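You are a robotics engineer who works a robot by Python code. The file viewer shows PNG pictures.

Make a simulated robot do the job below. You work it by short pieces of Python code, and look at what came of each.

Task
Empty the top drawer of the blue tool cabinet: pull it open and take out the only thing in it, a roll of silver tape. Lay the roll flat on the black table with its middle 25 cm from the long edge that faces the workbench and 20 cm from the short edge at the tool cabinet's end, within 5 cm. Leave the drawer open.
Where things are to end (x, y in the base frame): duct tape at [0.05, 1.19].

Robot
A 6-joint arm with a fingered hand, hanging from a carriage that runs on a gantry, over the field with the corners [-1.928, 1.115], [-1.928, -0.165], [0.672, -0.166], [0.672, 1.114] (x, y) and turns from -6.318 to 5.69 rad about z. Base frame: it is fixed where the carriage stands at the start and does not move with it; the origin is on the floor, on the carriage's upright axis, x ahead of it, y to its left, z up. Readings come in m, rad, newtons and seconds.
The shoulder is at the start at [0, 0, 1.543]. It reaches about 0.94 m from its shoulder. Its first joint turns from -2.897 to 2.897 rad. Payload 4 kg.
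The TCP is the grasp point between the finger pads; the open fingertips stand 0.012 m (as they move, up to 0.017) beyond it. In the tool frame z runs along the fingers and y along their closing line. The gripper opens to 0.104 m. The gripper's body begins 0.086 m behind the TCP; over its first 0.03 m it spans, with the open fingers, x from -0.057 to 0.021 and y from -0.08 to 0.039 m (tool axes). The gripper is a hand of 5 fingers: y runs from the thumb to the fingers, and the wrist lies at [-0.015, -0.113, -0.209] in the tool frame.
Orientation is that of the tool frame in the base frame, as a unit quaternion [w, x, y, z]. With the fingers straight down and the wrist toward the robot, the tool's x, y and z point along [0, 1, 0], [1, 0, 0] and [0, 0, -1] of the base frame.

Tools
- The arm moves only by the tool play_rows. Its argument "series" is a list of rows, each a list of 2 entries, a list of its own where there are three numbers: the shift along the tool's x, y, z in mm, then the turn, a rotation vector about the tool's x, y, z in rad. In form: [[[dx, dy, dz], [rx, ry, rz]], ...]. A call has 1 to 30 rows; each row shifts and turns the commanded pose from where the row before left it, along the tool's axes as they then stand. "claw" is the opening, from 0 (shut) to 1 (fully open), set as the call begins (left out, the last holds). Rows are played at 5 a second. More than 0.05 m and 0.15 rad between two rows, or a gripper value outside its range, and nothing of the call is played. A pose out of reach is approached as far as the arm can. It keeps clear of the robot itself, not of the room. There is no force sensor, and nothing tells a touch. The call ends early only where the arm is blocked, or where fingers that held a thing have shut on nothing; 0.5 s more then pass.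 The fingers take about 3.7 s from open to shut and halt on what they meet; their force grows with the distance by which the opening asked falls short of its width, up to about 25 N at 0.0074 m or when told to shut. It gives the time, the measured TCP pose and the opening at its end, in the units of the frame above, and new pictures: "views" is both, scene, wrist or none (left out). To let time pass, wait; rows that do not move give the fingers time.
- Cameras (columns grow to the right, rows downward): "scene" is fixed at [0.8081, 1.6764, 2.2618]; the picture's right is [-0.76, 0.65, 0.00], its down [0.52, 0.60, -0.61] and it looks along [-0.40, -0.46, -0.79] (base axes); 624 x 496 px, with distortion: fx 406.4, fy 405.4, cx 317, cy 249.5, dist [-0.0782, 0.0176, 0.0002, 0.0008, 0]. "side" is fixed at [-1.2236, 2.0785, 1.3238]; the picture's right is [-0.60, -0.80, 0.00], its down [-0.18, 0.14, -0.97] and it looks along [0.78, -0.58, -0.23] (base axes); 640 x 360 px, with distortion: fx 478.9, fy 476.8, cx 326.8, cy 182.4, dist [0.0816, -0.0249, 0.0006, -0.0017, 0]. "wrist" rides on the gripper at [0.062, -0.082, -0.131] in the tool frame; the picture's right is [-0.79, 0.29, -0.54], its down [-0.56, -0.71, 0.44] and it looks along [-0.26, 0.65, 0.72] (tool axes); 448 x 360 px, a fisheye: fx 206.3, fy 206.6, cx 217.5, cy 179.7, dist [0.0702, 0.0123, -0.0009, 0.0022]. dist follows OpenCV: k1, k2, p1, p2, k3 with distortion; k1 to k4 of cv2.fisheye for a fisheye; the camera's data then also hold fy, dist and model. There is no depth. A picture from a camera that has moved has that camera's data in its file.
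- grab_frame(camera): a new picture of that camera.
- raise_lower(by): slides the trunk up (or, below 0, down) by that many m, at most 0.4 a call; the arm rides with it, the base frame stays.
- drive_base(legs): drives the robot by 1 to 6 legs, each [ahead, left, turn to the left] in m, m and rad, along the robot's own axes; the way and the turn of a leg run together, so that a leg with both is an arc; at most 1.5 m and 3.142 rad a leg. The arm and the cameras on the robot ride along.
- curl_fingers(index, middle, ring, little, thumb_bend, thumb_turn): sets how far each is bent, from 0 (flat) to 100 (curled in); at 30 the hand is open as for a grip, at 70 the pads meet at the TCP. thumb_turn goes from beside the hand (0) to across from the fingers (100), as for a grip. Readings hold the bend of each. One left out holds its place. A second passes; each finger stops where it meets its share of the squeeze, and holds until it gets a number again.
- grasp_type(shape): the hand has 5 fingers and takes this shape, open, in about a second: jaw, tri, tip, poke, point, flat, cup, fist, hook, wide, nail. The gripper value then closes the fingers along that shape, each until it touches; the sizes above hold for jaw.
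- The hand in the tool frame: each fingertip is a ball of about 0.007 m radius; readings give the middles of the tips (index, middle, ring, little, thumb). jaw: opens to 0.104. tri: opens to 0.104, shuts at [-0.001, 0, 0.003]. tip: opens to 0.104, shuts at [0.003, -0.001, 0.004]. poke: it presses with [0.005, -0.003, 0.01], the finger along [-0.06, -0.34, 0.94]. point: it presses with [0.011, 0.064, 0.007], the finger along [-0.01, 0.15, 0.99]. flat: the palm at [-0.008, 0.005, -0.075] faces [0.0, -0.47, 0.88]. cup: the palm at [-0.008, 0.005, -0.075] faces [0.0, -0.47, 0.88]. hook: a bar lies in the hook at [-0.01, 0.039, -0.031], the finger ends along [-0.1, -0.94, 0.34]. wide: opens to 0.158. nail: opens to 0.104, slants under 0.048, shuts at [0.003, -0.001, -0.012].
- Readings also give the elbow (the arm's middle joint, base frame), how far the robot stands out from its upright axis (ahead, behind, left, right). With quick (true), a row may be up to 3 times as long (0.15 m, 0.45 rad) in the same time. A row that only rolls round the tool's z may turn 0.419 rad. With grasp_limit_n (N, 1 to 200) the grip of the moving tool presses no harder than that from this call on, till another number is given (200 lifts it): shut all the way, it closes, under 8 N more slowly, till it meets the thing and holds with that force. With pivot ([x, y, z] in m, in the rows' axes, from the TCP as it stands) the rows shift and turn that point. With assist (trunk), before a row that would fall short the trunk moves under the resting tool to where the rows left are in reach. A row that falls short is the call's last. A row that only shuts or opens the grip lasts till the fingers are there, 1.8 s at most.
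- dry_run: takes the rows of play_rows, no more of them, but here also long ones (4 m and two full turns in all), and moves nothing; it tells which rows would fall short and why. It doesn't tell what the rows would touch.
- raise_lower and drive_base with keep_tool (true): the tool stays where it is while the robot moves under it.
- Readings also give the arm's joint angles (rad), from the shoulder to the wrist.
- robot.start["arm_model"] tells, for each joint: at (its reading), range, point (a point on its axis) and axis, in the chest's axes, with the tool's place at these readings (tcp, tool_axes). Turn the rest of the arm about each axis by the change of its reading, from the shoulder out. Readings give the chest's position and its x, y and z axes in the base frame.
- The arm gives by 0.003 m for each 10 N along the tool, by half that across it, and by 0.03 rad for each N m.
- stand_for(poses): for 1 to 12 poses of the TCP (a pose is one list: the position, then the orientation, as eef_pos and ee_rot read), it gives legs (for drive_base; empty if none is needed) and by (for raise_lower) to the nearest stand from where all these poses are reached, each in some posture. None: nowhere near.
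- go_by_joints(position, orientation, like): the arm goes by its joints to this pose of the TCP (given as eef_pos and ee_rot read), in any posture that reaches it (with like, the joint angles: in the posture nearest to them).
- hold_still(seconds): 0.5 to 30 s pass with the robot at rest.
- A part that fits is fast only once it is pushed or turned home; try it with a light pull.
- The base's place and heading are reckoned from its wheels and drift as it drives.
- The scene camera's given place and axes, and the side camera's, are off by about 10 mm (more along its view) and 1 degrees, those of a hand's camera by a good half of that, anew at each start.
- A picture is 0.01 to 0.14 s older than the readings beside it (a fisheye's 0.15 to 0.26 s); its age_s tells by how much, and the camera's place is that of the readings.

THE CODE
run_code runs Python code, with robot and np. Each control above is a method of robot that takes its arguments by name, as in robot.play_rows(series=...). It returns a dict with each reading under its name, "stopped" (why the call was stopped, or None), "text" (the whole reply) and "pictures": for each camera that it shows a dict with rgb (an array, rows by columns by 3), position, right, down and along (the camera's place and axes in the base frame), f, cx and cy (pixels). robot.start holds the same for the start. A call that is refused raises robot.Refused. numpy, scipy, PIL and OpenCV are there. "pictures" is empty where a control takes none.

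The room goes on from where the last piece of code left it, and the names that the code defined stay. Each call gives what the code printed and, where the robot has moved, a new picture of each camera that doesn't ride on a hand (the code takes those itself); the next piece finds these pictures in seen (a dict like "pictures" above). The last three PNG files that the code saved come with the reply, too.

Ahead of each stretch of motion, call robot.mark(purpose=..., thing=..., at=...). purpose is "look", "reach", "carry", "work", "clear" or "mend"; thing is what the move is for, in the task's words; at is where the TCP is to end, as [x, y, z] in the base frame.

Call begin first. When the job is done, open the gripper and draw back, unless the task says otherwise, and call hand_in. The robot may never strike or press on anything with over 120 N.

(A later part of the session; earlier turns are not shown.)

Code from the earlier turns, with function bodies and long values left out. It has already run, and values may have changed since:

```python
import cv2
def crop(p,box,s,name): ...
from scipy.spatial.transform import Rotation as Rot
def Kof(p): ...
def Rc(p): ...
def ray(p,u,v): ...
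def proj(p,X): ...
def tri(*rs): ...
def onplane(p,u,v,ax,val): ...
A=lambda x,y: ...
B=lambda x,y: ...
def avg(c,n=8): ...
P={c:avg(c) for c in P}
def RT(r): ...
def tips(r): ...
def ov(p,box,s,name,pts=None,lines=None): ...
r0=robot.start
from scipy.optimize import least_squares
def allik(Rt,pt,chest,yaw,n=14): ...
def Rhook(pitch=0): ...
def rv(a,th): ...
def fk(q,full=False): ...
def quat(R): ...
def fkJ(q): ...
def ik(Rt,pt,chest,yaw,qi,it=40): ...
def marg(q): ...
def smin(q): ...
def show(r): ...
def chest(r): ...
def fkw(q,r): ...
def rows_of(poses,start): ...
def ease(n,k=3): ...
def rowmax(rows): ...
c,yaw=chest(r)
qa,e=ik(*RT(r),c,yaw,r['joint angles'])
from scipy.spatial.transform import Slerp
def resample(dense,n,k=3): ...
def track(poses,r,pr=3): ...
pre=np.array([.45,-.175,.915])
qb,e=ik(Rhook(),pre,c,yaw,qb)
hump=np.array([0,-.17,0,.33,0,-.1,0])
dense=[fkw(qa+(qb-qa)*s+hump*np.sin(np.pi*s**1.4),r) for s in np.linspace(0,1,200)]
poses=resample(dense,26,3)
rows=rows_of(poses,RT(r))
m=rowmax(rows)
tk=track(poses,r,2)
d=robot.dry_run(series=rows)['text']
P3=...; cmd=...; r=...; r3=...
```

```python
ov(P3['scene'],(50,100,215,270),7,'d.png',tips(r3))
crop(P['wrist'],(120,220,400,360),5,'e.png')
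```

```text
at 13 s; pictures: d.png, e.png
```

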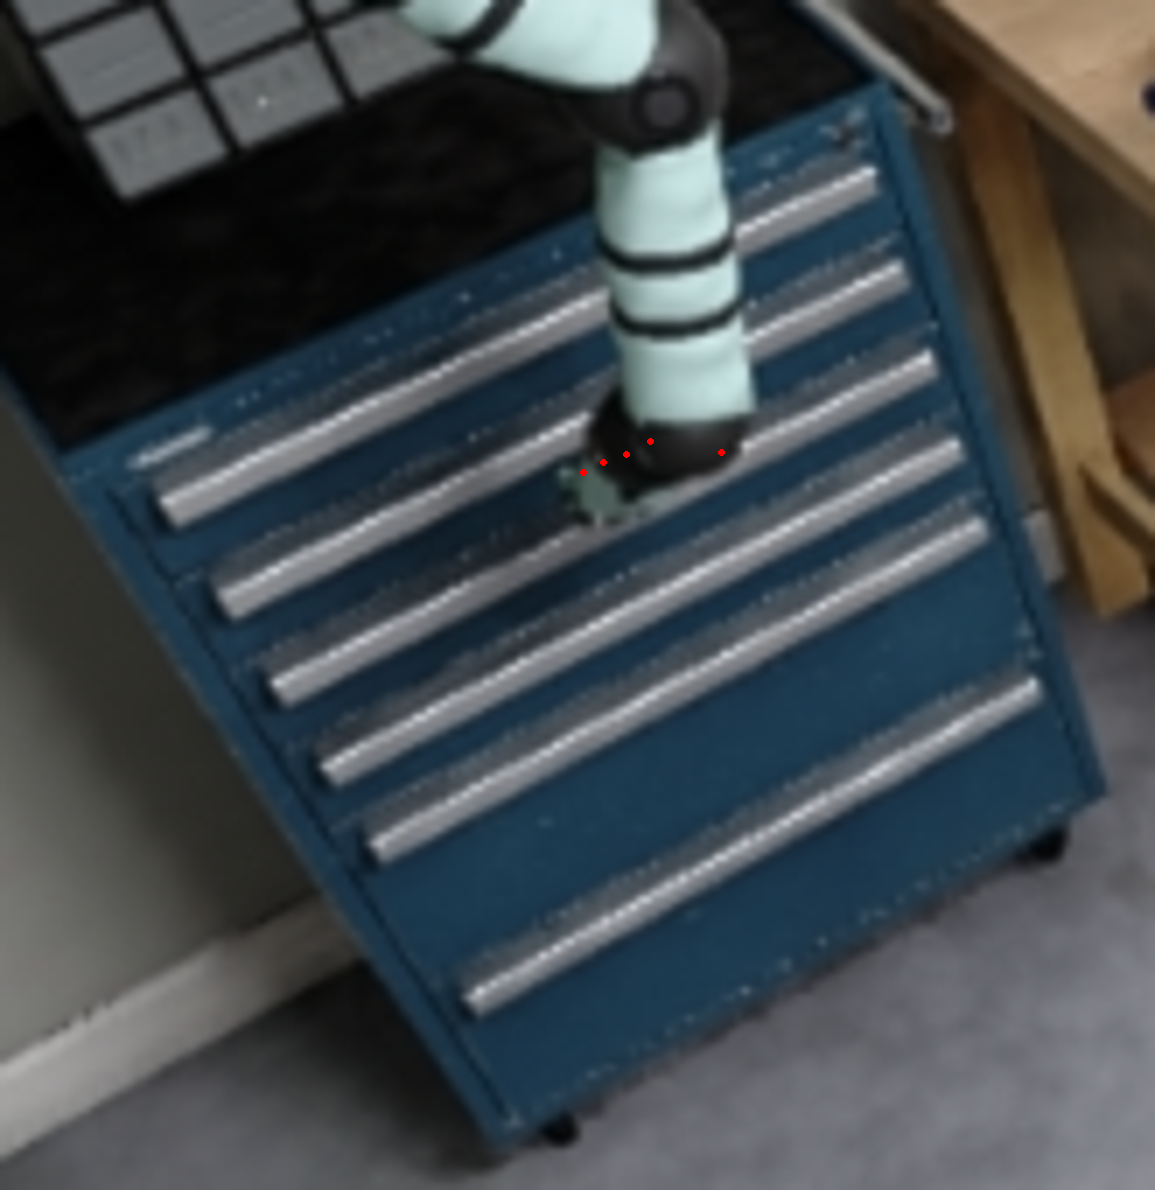

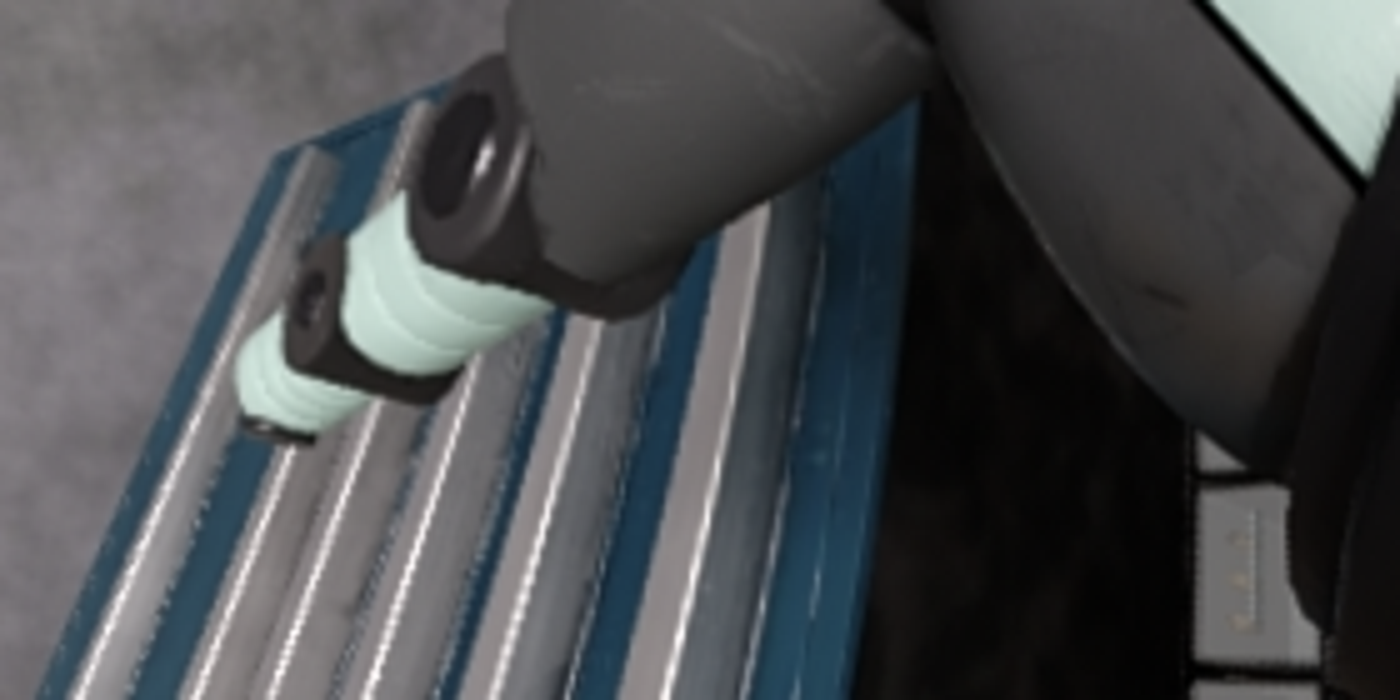

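```python
def Z(x0,y0,s): return lambda x,y:(x0+x/s-.5,y0+y/s-.5)
def corr(p,d):
    q=dict(p);M=Rc(p);u,_,vt=np.linalg.svd(M);M=u@vt
    q['position']=np.array(p['position'])+M.T@d[:3]
    M=Rot.from_rotvec(d[3:6]).as_matrix()@M;q['right'],q['down'],q['along']=M;return q
Wa,Wb,Wc,We,W0=Z(0,10,7),Z(190,150,6),Z(0,0,3),Z(120,220,5),Z(150,130,6)
Sd,Sc=Z(425,115,10),Z(50,100,7)
# (view, handle, edge, end or None, px)
O=[]
for h,(a,b,c_) in {1:((206,496),(291,450),(213,603)),2:((521,338),(587,305),(512,433)),3:((771,234),(817,213),(747,326)),4:((955,170),(993,155),(927,251)),5:((1231,90),(1250,84),(1203,148))}.items():
    O+=[('w3',h,'to',0,Wa(*a)),('w3',h,'lb',0,Wa(*b)),('w3',h,'ti',0,Wa(*c_))]
for h,e,ps in [(0,'to',[(5,928),(232,1116)]),(0,'lb',[(5,760),(440,1112)]),(1,'to',[(600,790),(1050,1113)]),(1,'lb',[(700,748),(1200,1112)]),(2,'to',[(900,598),(1320,900)]),(3,'to',[(1025,408),(1320,618)]),(4,'to',[(1320,423)])]:
    O+=[('w3',h,e,None,Wa(*p)) for p in ps]
for h,e,ps in [(0,'lb',[(5,610),(400,810),(690,940)]),(0,'to',[(5,735),(400,918),(690,1026)]),(1,'lb',[(5,183),(400,447),(700,648)]),(1,'to',[(5,276),(380,522),(700,724)])]:
    O+=[('w3',h,e,None,Wb(*p)) for p in ps]
O+=[('w3',0,'to',None,Wc(250,627))]
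for h,e,ps in [(0,'to',[(666,695),(712,500),(752,290)]),(0,'lb',[(622,695),(666,490),(708,290)]),(0,'ti',[(745,695),(785,490),(815,290)]),(1,'to',[(497,695),(548,500),(594,335)]),(2,'to',[(368,695),(425,500),(465,375)]),(3,'to',[(273,695),(366,435)]),(4,'to',[(195,695),(288,455)]),(5,'to',[(80,695),(180,460)])]:
    O+=[('w0',h,e,None,We(*p)) for p in ps]
O+=[('w0',5,'to',1,We(312,146)),('w0',4,'to',1,We(423,100))]
for h,(a,b,c_,d_) in {0:((1009,351),(1004,396),(131,231),(129,270)),1:((991,522),(986,569),(122,381),(120,419)),2:((975,693),(970,739),(115,529),(113,565)),3:((958,864),(953,909),(108,671),(106,707)),4:((942,1027),(938,1071),(101,812),(99,848))}.items():
    O+=[('side',h,'to',0,Sd(*a)),('side',h,'lb',0,Sd(*b)),('side',h,'to',1,Sd(*c_)),('side',h,'lb',1,Sd(*d_))]
for h,(a,b) in {0:((872,169),(162,504)),1:((901,262),(220,596)),2:((929,352),(273,684)),3:((957,438),(323,766)),4:((982,518),(371,845)),5:((1036,679),(467,998))}.items():
    O+=[('scene',h,'to',0,Sc(*a)),('scene',h,'to',1,Sc(*b))]
t3=tips(r3);t0_=tips(r0)
TP=[('w3',t3[0],Wb(196,162),1.5),('w3',t3[1],Wb(281,238),1.5),('w3',t3[2],Wb(398,319),1.5),('w3',t3[3],Wb(556,410),1.5),
    ('w0',t0_[0],W0(403,215),2),('w0',t0_[1],W0(503,288),2),
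    ('side',t3[4],Sd(433,430),.7),('side',t0_[4],Z(425,62,10)(303,562),.7),('side',t0_[0],Z(425,62,10)(121,551),.7),
    ('scene',t0_[4],Z(90,70,10)(461,712),.7),('scene',t0_[0],Z(90,70,10)(240,836),.7)]
def hp(g,h,e,x):
    x0,x1,yl,dep,zt,lh,pit,z6,psi=g
    z=zt-pit*h if h<5 else z6
    y=yl-(dep if e=='ti' else 0);z-=lh if e=='lb' else 0
    return np.array([x-psi*(y-yl),y+psi*(x-.47),z])
def cams(v):
    w3=corr(P3['wrist'],v[9:15]);w0=corr(P['wrist'],v[9:15]);w0=corr(w0,v[27:33])
    return {'w3':w3,'w0':w0,'side':corr(P['side'],v[15:21]),'scene':corr(P['scene'],v[21:27])}
def resid(v):
    g=v[:9];C=cams(v);out=[]
    for vw,h,e,end,px in O:
        if end is not None: out+=list((proj(C[vw],hp(g,h,e,g[end]))[0]-px)/.5)
        else:
            o,d=ray(C[vw],*px);n=np.cross(hp(g,h,e,0)-o,hp(g,h,e,1)-o);out.append(n@d/np.linalg.norm(n)*210/.5)
    for vw,X,px,s in TP: out+=list((proj(C[vw],X)[0]-px)/s)
    zt,ty,tx,ty0=v[33:37]
    for X,a,b in [((tx,ty0,zt),(303.5,283),(328,195.3)),((tx,ty,zt),(496.5,465),(55,246))]:
        out+=list((proj(C['scene'],X)[0]-a)/1.5)+list((proj(C['side'],X)[0]-b)/1.5)
    out+=[(tx-.25)/.008,(ty0-.94)/.008]
    out+=list(v[9:15]/([.005]*3+[.008]*3))+list(v[15:21]/([.01,.01,.02]+[.015]*3))+list(v[21:27]/([.01,.01,.02]+[.015]*3))+list(v[27:33]/([.002]*3+[.003]*3))
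    return np.array(out)
v0=np.r_[.18,.76,-.277,.033,.92,.025,.093,.35,0,np.zeros(24),.84,1.9,.25,.94]
s=least_squares(resid,v0,loss='soft_l1',x_scale=.01);V=s.x
sd=np.sqrt(np.diag(np.linalg.inv(s.jac.T@s.jac)))
print('x0,x1,yl,dep,zt,lh,pit,z6,psi',V[:9],sd[:9]);print(V[9:15],V[15:21],V[21:27],V[27:33],V[33:],sd[33:]);rr=resid(V);print(np.sqrt((rr**2).mean()),rr.round(1))
```

```text
x0,x1,yl,dep,zt,lh,pit,z6,psi [ 0.1574  0.7425 -0.2772  0.0324  0.9269  0.0236  0.0939  0.3458  0.0044] [0.0022 0.0025 0.0021 0.001  0.0017 0.0004 0.0006 0.0046 0.0036]
[ 0.0077  0.0021  0.0025 -0.0076 -0.0021  0.0034] [ 0.008   0.0004 -0.0079 -0.004  -0.0059  0.0017] [-0.0053  0.0021 -0.0144  0.0036 -0.0081 -0.0094] [-0.0004  0.0005  0.0015  0.0014 -0.0002 -0.0004] [0.8444 1.9042 0.2496 0.9522] [0.0067 0.0101 0.0053 0.0078]
0.7052739295334315 [-1.   0.1 -0.1 -0.4  0.8  2.1  0.4 -0.9  1.1 -0.  -0.2  1.8 -0.8 -0.2
  0.9  0.3 -0.8 -0.2  0.  -0.6  0.5  0.1 -0.4 -0.8 -0.3 -0.1  0.9  0.
 -1.2  0.7 -0.8 -1.2  0.3  0.6 -0.9 -0.2  0.2  2.6  0.1  0.4  0.2 -0.
  0.6 -0.1 -1.  -0.7  0.5  0.9  0.2 -0.3 -1.2 -0.1 -1.3 -0.2  1.5  1.8
 -0.6  0.1 -0.   1.1 -0.9 -1.1  2.9  2.8  2.   0.7 -1.  -0.3  0.1 -2.5
 -2.5  0.5  0.3 -0.5 -0.3 -0.2  0.3 -0.3  0.4 -0.1 -0.  -0.1 -0.2  0.
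 -0.4  0.1  0.5  0.1  0.2  0.   0.4  0.2 -0.3  0.2  0.1  0.2 -0.1 -0.1
  0.5  0.  -0.2 -0.1 -0.4 -0.1 -0.3  0.  -0.   0.2 -0.6 -0.3 -0.1 -0.3
 -0.1  0.1  0.5  0.1 -0.  -0.4  0.1 -0.4 -0.1 -0.3 -0.8 -0.  -0.5  0.1
  0.  -0.2  0.1  0.3  0.1  0.   0.2  0.  -0.1  0.2  0.3  0.3  0.   0.2
 -0.1 -0.3  0.2  0.1  0.3 -0.  -0.1  0.5 -0.8  0.1  0.1 -0.2  0.1  0.3
 -0.2  0.  -0.6  0.3  0.1  0.2  0.3  0.1  0.1 -0.2  0.3 -0.1 -0.1  0.3
 -1.8  0.3 -0.  -0.7  0.7  0.   0.1 -0.   1.5  1.5  0.4  0.5 -0.9 -0.3
  0.4  0.8  0.  -0.4 -0.3 -0.4  0.1 -0.5  0.2 -0.7  0.2 -0.5 -0.6 -0.2
  0.2  0.8  0.5 -0.1 -0.1]
at 13 s; pictures: none, as the robot has not moved
```

```python
def line(a,b,n=40):
    sl=Slerp([0,1],Rot.from_matrix([a[0],b[0]]));return [(sl(s).as_matrix(),a[1]+(np.array(b[1])-a[1])*s) for s in np.linspace(0,1,n)]
def play(poses,**kw):
    global cmd,r
    rows=rows_of(poses,cmd); r=robot.play_rows(series=rows,**kw); cmd=poses[-1]; show(r); return r
CW=lambda p:corr(p,V[9:15]); CS=lambda p:corr(p,V[15:21]); CC=lambda p:corr(p,V[21:27])
def hl(dy=0): return [(hp(V[:9],h,e,V[0])+[0,dy*(h==0),0],hp(V[:9],h,e,V[1])+[0,dy*(h==0),0]) for h in (0,1) for e in ('to','lb','ti')]
r=robot.curl_fingers(little=28);show(r)
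cmd=RT(r)
play(resample(line(cmd,(Rhook(),np.array([.447,-.300,.917]))),7,3))
P4={c:avg(c,4) for c in P}; r4=r
print(tips(r))
ov(CW(P4['wrist']),(0,0,448,360),3,'c.png',tips(r),hl())
ov(CS(P4['side']),(425,115,545,185),10,'b.png',tips(r))
```

```text
{'stopped': None, 'time_s': 14.5, 'eef_pos': [0.4491, -0.1731, 0.9142], 'ee_rot': [0.001, 0.0, 0.707, -0.707], 'finger_gap': 0.0354, 'shape': 'fingers', 'bend': [59.0, 53.0, 58.0, 65.0, 76.0, 13.0], 'fingertips': [[0.0088, 0.0329, -0.0159], [-0.0101, 0.0374, -0.0106], [-0.0288, 0.0307, -0.0164], [-0.0467, 0.0198, -0.0214], [0.0488, 0.0495, -0.0422]], 'joint angles': [0.106, -0.763, 0.0, 1.119, 0.929, -0.133, -1.915], 'elbow': [0.4045, 0.103, 1.3153], 'trunk travel left (down, up)': [-0.563, 0.035], 'robot x, y, heading': [0.6397, 0.0825, 0.003], 'stands out': [0.296, 0.301, 0.094, 0.253], 'chest position': [0.6359, 0.0811, 1.612]}
{'stopped': None, 'time_s': 16.4, 'eef_pos': [0.4482, -0.3017, 0.9181], 'ee_rot': [0.0, 0.002, 0.707, -0.707], 'finger_gap': 0.0354, 'shape': 'fingers', 'bend': [59.0, 53.0, 58.0, 44.0, 76.0, 13.0], 'fingertips': [[0.0088, 0.0329, -0.0159], [-0.0101, 0.0374, -0.0106], [-0.0288, 0.0307, -0.0164], [-0.0521, 0.0413, -0.0145], [0.0488, 0.0495, -0.0422]], 'joint angles': [-0.525, -0.813, 0.0, 0.974, 0.916, -0.517, -1.37], 'elbow': [0.4229, -0.0427, 1.3271], "joints allow a turn about the tool's z of": [0.524, -0.873], 'trunk travel left (down, up)': [-0.563, 0.035], 'robot x, y, heading': [0.6397, 0.0825, 0.003], 'stands out': [0.296, 0.294, 0.097, 0.381], 'chest position': [0.6359, 0.0811, 1.612]}
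[[ 0.4395 -0.2858  0.8852]
 [ 0.4584 -0.2911  0.8807]
 [ 0.4771 -0.2854  0.8875]
 [ 0.5005 -0.2873  0.8769]
 [ 0.3997 -0.2594  0.8685]]
at 16 s; pictures: scene, side, c.png, b.png
```

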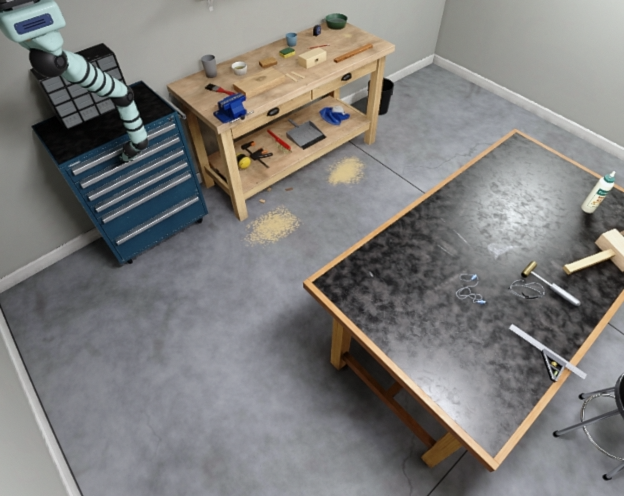

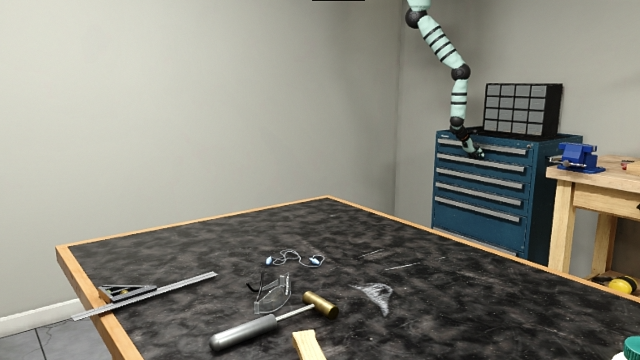

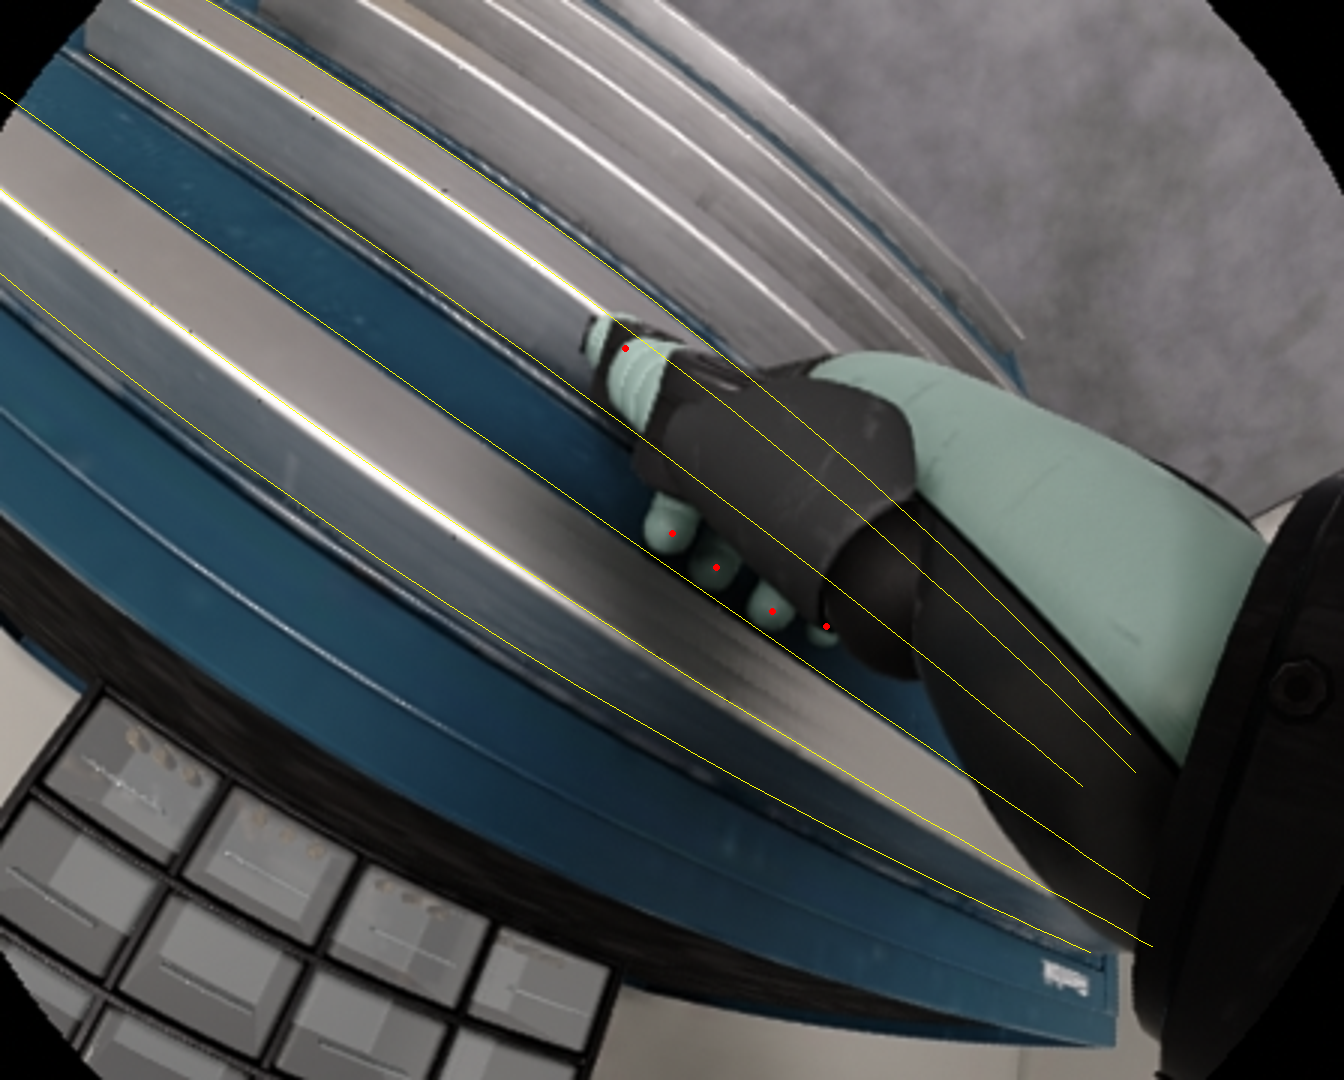

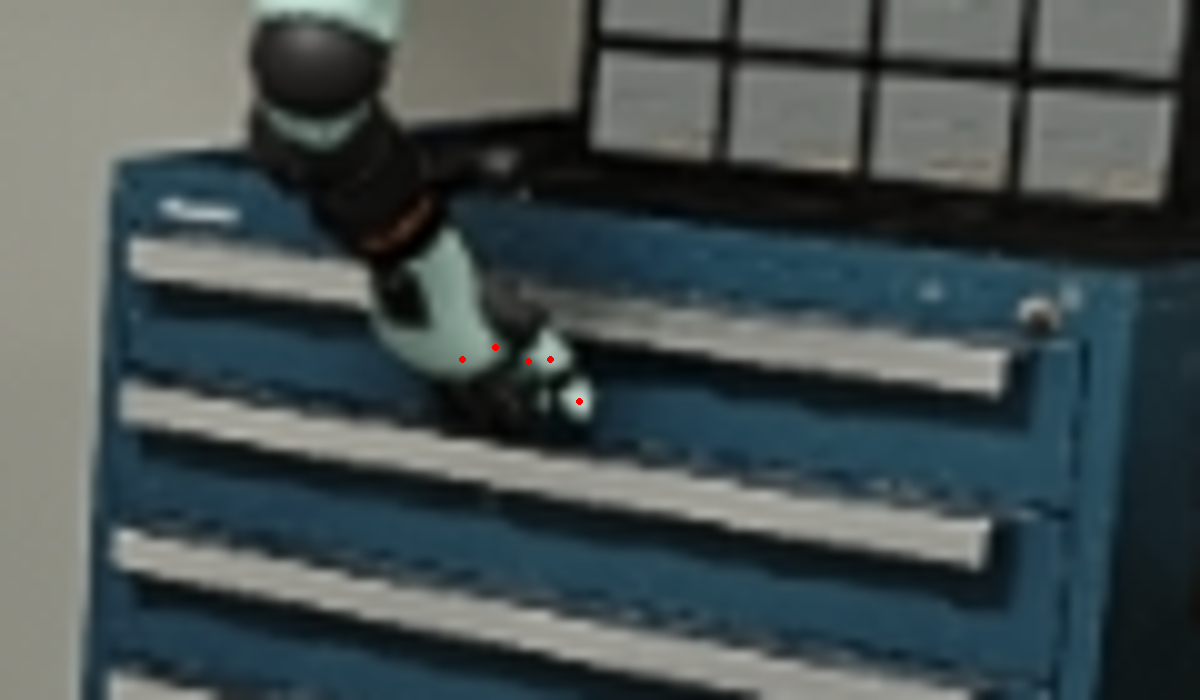

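```python
cmd=(Rhook(),np.array([.448,-.302,.918]))
H=lambda y,z:(Rhook(),np.array([.448,y,z]))
play([H(-.307,.919),H(-.310,.923),H(-.310,.930),H(-.310,.937),H(-.310,.943)])
print(tips(r))
p=robot.grab_frame(camera='wrist')['pictures']['wrist']
ov(CW(p),(100,60,380,300),4,'b.png',tips(r),hl())
tp=tips(r)
if tp[0,2]>.907 and tp[2,2]>.909 and r['stopped'] is None:
    robot.mark(purpose='work',thing='top drawer of the blue tool cabinet',at=[0.448,0.0,0.943])
    play([H(y,.943) for y in (-.306,-.300,-.292,-.282,-.270,-.258,-.25)])
    print(tips(r))
    p=robot.grab_frame(camera='wrist')['pictures']['wrist']
    ov(CW(p),(0,0,448,360),3,'c.png',tips(r),hl(.053))
```

```text
{'stopped': None, 'time_s': 17.8, 'eef_pos': [0.4483, -0.3084, 0.943], 'ee_rot': [0.0, 0.001, 0.708, -0.707], 'finger_gap': 0.0354, 'shape': 'fingers', 'bend': [59.0, 53.0, 58.0, 29.0, 76.0, 13.0], 'fingertips': [[0.0088, 0.0329, -0.0159], [-0.0101, 0.0374, -0.0106], [-0.0288, 0.0307, -0.0164], [-0.0547, 0.0563, -0.02], [0.0488, 0.0495, -0.0422]], 'joint angles': [-0.546, -0.899, 0.0, 1.122, 0.941, -0.569, -1.414], 'elbow': [0.4068, -0.0646, 1.3523], "joints allow a turn about the tool's z of": [0.698, -0.873], 'trunk travel left (down, up)': [-0.563, 0.035], 'robot x, y, heading': [0.6397, 0.0825, 0.003], 'stands out': [0.296, 0.312, 0.097, 0.388], 'chest position': [0.6359, 0.0811, 1.612]}
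[[ 0.4396 -0.2924  0.9101]
 [ 0.4585 -0.2978  0.9056]
 [ 0.4772 -0.292   0.9124]
 [ 0.5031 -0.2884  0.8868]
 [ 0.3996 -0.2661  0.8935]]
{'stopped': None, 'time_s': 19.6, 'eef_pos': [0.4469, -0.2493, 0.9437], 'ee_rot': [0.002, 0.0, -0.705, 0.709], 'finger_gap': 0.0352, 'shape': 'fingers', 'bend': [58.0, 53.0, 57.0, 29.0, 76.0, 13.0], 'fingertips': [[0.0084, 0.034, -0.0162], [-0.0101, 0.0374, -0.0106], [-0.0288, 0.0325, -0.0147], [-0.0547, 0.0563, -0.02], [0.0488, 0.0495, -0.0422]], 'joint angles': [-0.291, -0.86, 0.0, 1.199, 1.007, -0.436, -1.684], 'elbow': [0.3873, 0.0039, 1.3409], "joints allow a turn about the tool's z of": [0.873, -1.222], 'trunk travel left (down, up)': [-0.563, 0.035], 'robot x, y, heading': [0.6397, 0.0825, 0.003], 'stands out': [0.296, 0.327, 0.094, 0.33], 'chest position': [0.6359, 0.0809, 1.612]}
[[ 0.4384 -0.2333  0.9096]
 [ 0.4569 -0.2389  0.9062]
 [ 0.4756 -0.2349  0.911 ]
 [ 0.5015 -0.2298  0.8871]
 [ 0.3981 -0.2072  0.8941]]
at 20 s; pictures: scene, side, b.png, c.png
```

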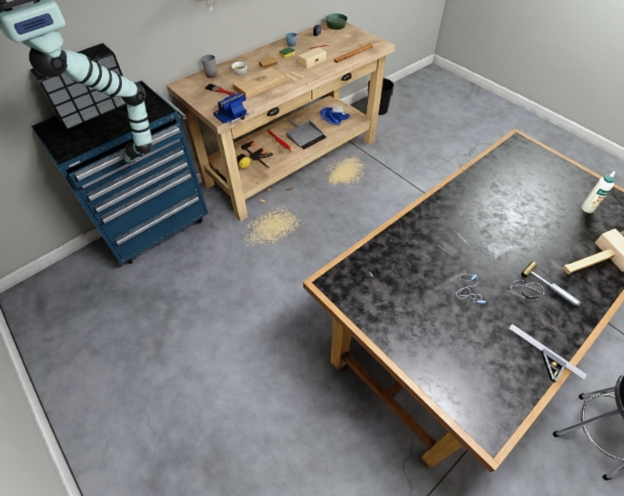

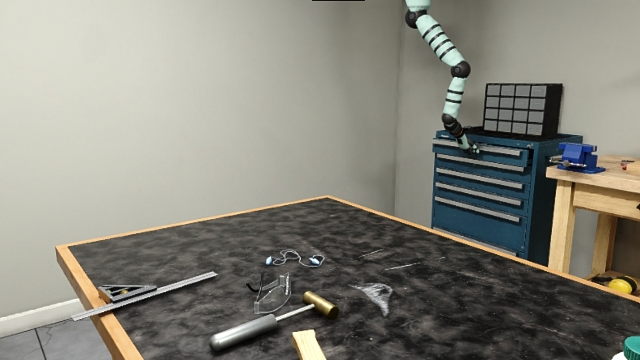

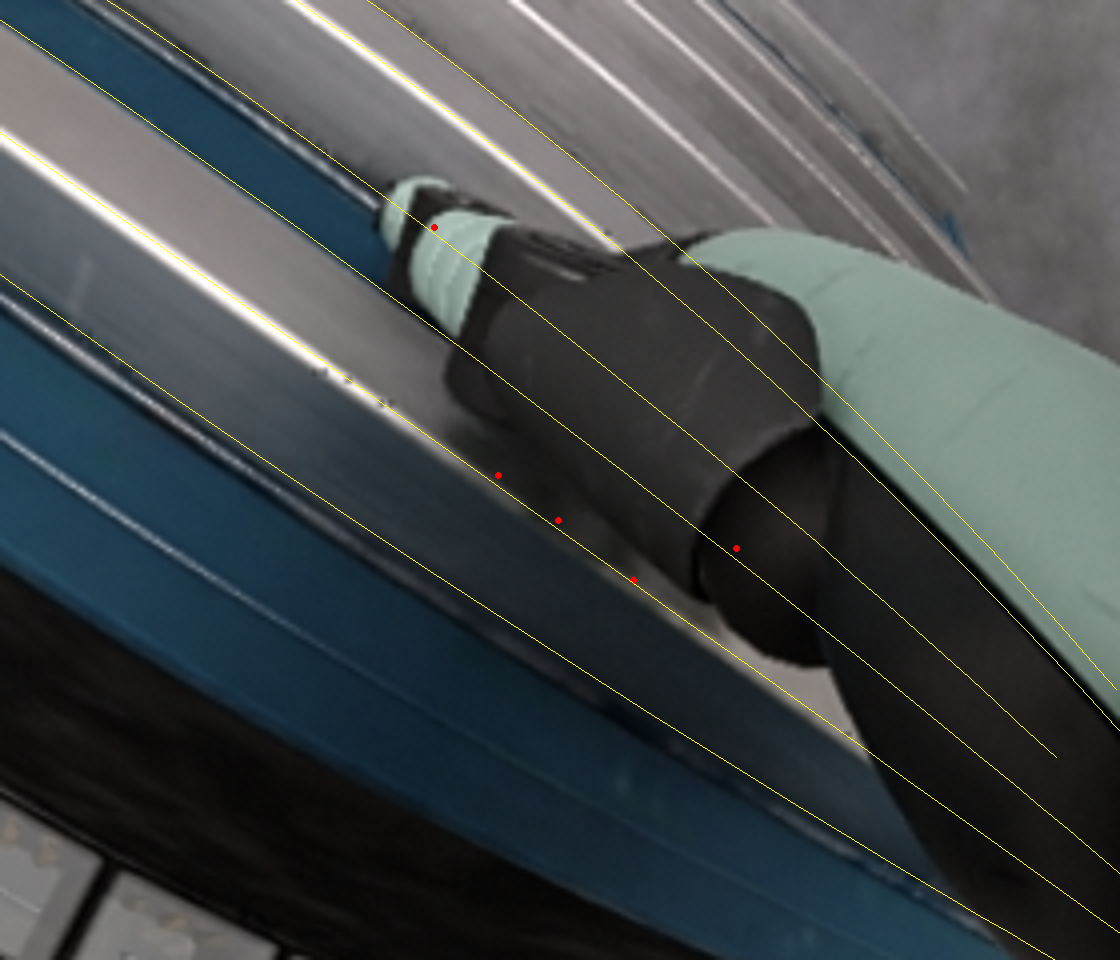

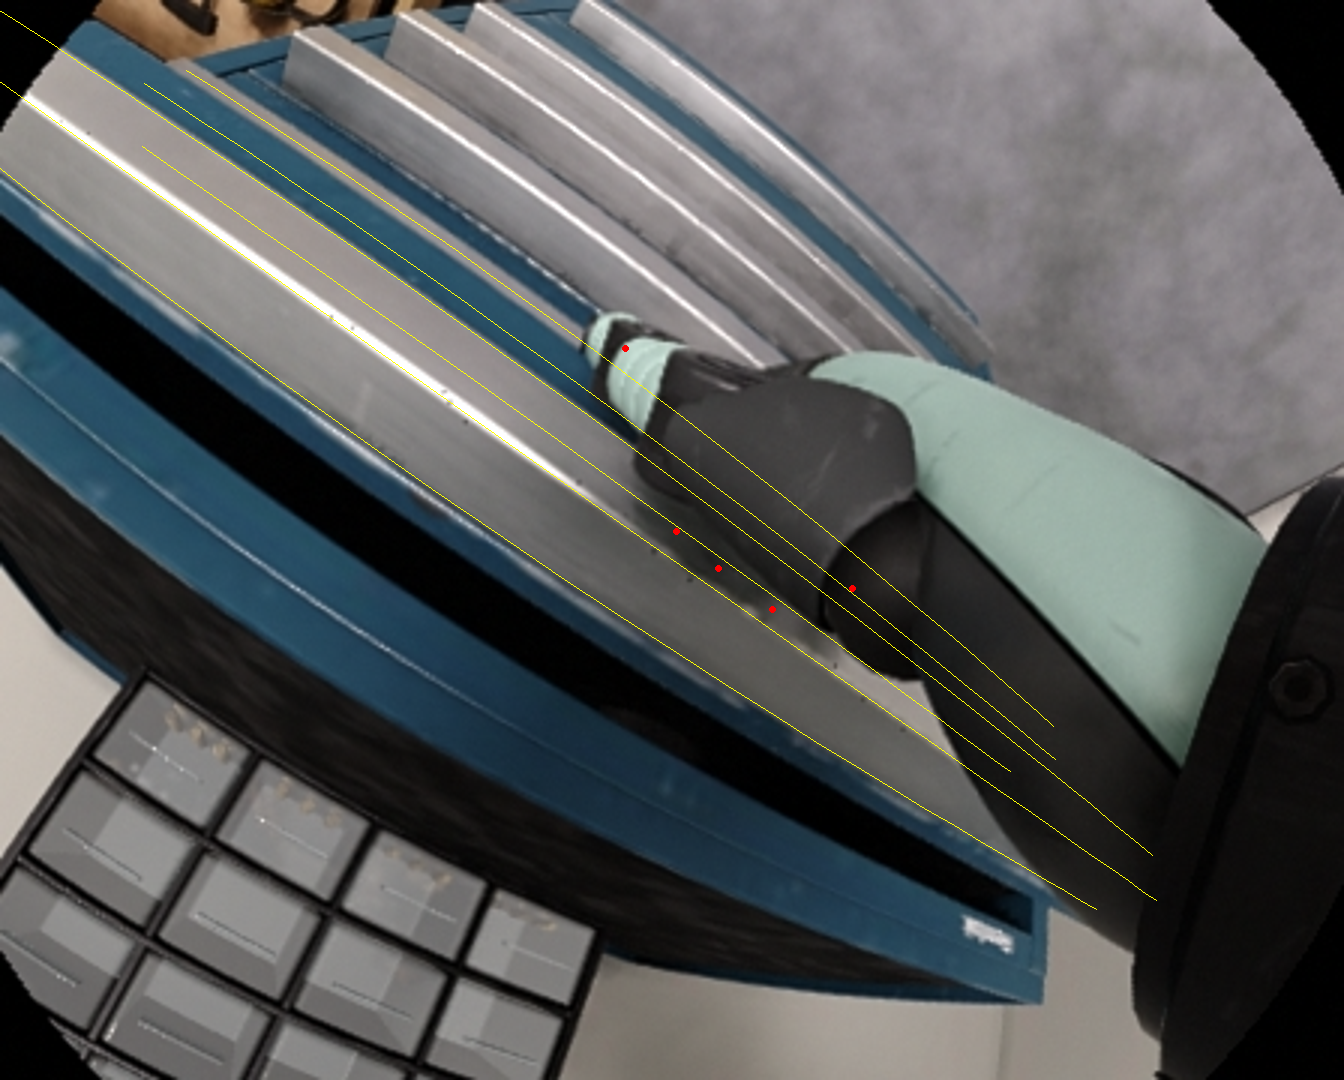

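```python
play(resample(line(cmd,H(-.035,.943)),16,4))
P5={c:avg(c,4) for c in P}; r5=r
ov(CW(P5['wrist']),(0,0,448,360),3,'c.png',tips(r),hl(.268)[:3])
crop(P5['scene'],(50,100,215,230),7,'a.png')
crop(P5['side'],(380,110,560,210),7,'b.png')
```

```text
{'stopped': None, 'time_s': 23.1, 'eef_pos': [0.4499, -0.0385, 0.9431], 'ee_rot': [0.003, 0.001, -0.704, 0.711], 'finger_gap': 0.0349, 'shape': 'fingers', 'bend': [59.0, 53.0, 57.0, 29.0, 76.0, 13.0], 'fingertips': [[0.0084, 0.034, -0.0162], [-0.0101, 0.0374, -0.0106], [-0.029, 0.0325, -0.0162], [-0.0547, 0.0563, -0.02], [0.0488, 0.0495, -0.0422]], 'joint angles': [0.747, -0.909, 0.0, 1.312, 0.665, 0.269, -2.363], 'elbow': [0.4348, 0.2678, 1.3549], "joints allow a turn about the tool's z of": [0.873, -0.524], 'trunk travel left (down, up)': [-0.563, 0.035], 'robot x, y, heading': [0.6397, 0.0825, 0.003], 'stands out': [0.296, 0.281, 0.265, 0.118], 'chest position': [0.6358, 0.0807, 1.612]}
at 23 s; pictures: scene, side, c.png, a.png, b.png
```

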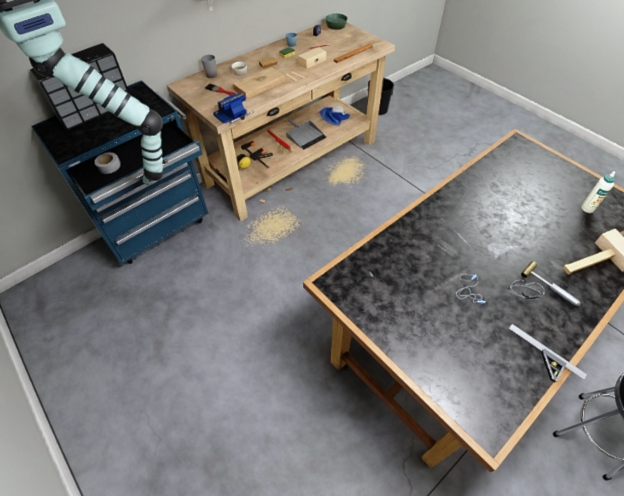

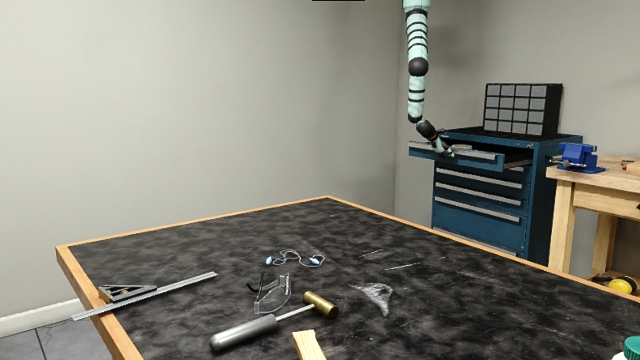

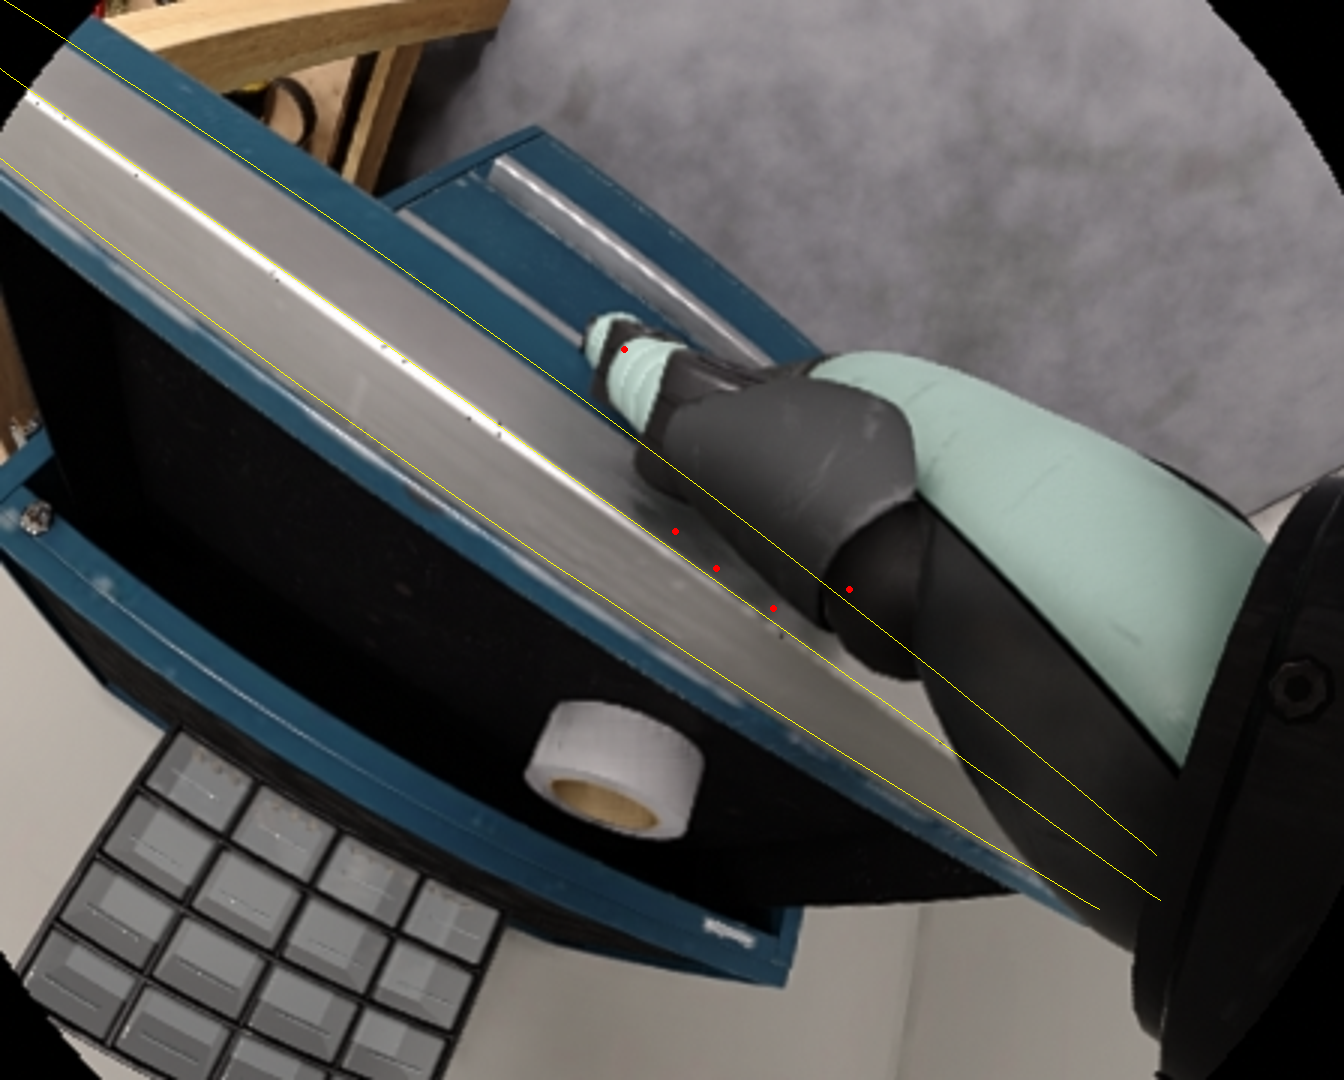

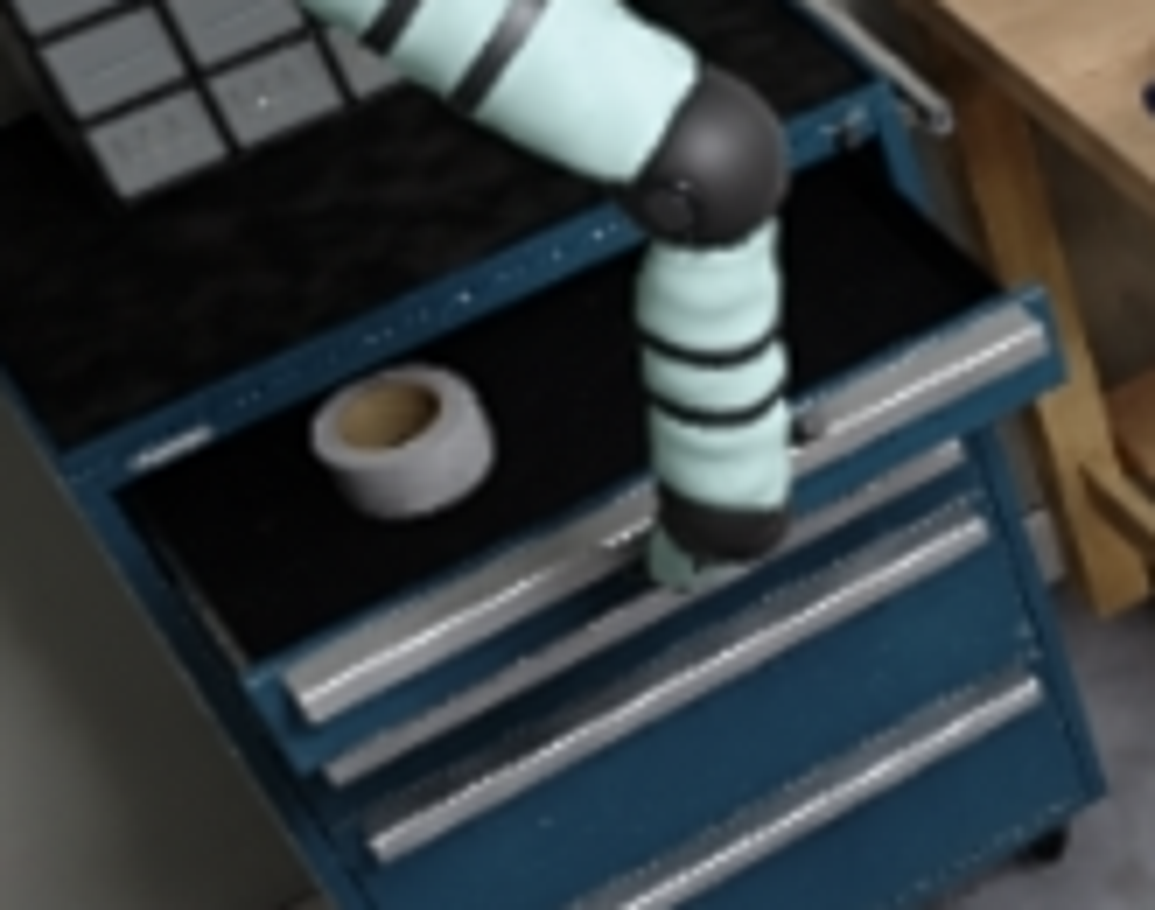

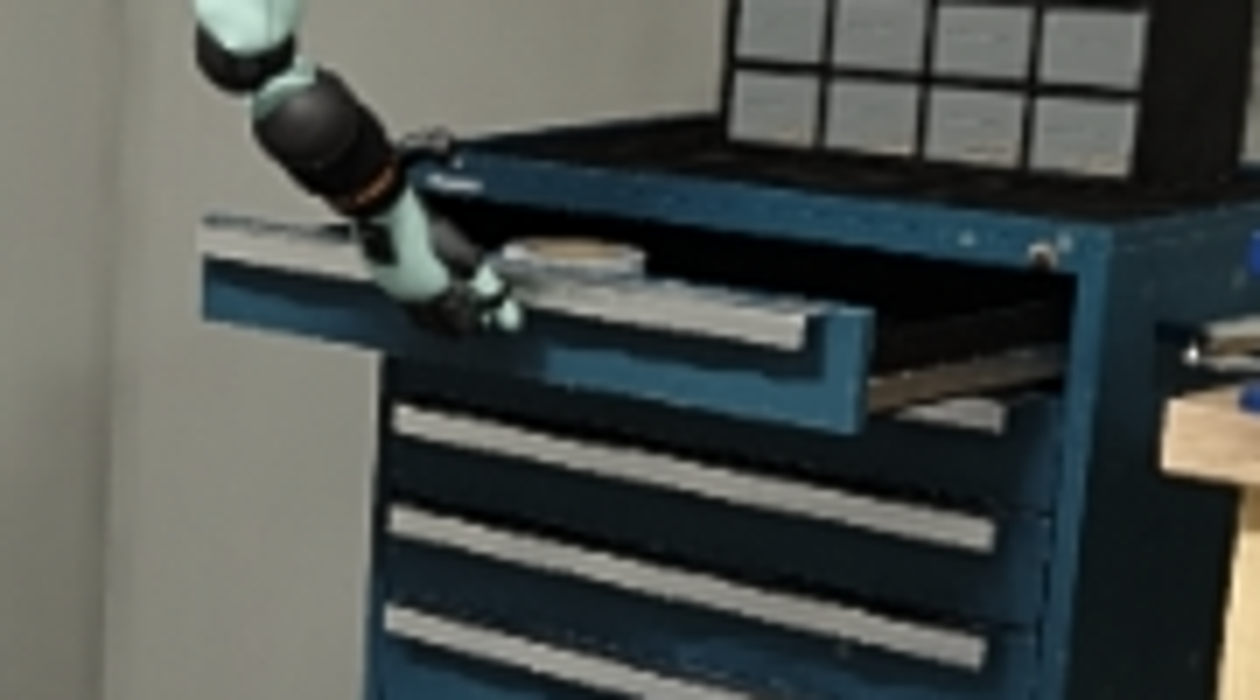

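```python
w5,s5,d5=CW(P5['wrist']),CC(P5['scene']),CS(P5['side']);Sd5=Z(380,110,7)
print(tri(ray(w5,*Wc(604,805)),ray(s5,*Sc(390,416)),ray(d5,*Sd5(574,247))))
th=np.linspace(0,2*np.pi,721)
def circ(x,y,z,rad): return np.c_[x+rad*np.cos(th),y+rad*np.sin(th),z+0*th]
OT=[(w5,'in',[Wc(*p) for p in [(551,787),(570,779),(610,786),(645,805),(658,822),(640,831),(600,823),(565,804)]]),
    (w5,'top',[Wc(*p) for p in [(524,775),(545,802),(590,826),(650,840),(685,836)]]),
    (w5,'bot',[Wc(*p) for p in [(558,703),(600,700),(650,714),(690,738),(704,758)]]),
    (s5,'in',[Sc(*p) for p in [(341,426),(360,393),(402,381),(439,405),(420,437),(375,450)]]),
    (s5,'top',[Sc(*p) for p in [(311,435),(340,385),(410,363),(455,374)]]),
    (s5,'bot',[Sc(*p) for p in [(360,508),(400,519),(460,500),(495,450)]]),
    (d5,'top',[Sd5(*p) for p in [(504,248),(644,252),(574,238)]])]
def rt(v):
    x,y,zt,zb,ro,ri=v;out=[]
    for p,k,ps in OT:
        c=proj(p,circ(x,y,zb if k=='bot' else zt,ri if k=='in' else ro)).astype(np.float32)
        out+=[cv2.pointPolygonTest(c,(float(a),float(b)),True) for a,b in ps]
    return out
s=least_squares(rt,[.57,-.21,.9,.85,.05,.032],diff_step=1e-3,x_scale=.01);TAPE=s.x;print(TAPE,np.round(s.fun,1))
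x,y,zt,zb,ro,ri=TAPE
cp=np.vstack([circ(x,y,zt,ro)[::30],circ(x,y,zt,ri)[::30],circ(x,y,zb,ro)[::30]])
ov(w5,(160,215,250,295),10,'a.png',cp);ov(s5,(85,140,135,185),16,'b.png',cp)
```

```text
(array([ 0.5707, -0.2895,  0.9004]), [np.float64(0.001629252301724264), np.float64(0.0007086955729904563), np.float64(0.001961219378444059)])
[ 0.5217 -0.1094  0.8993  0.8152  0.2217  0.1879] [-1.7  3.5  7.   5.4  1.5 -3.3 -5.6 -4.7  2.2 -2.6 -3.5 -0.8  4.  -6.5
  1.2  4.   1.1 -3.9 -3.2 -5.2 -3.3  2.3  4.9  2.6 -0.8 -3.6 -1.1  3.1
 -1.5  3.5  6.2  2.   1.1  0.  -0.9]
at 23 s; pictures: a.png, b.png
```

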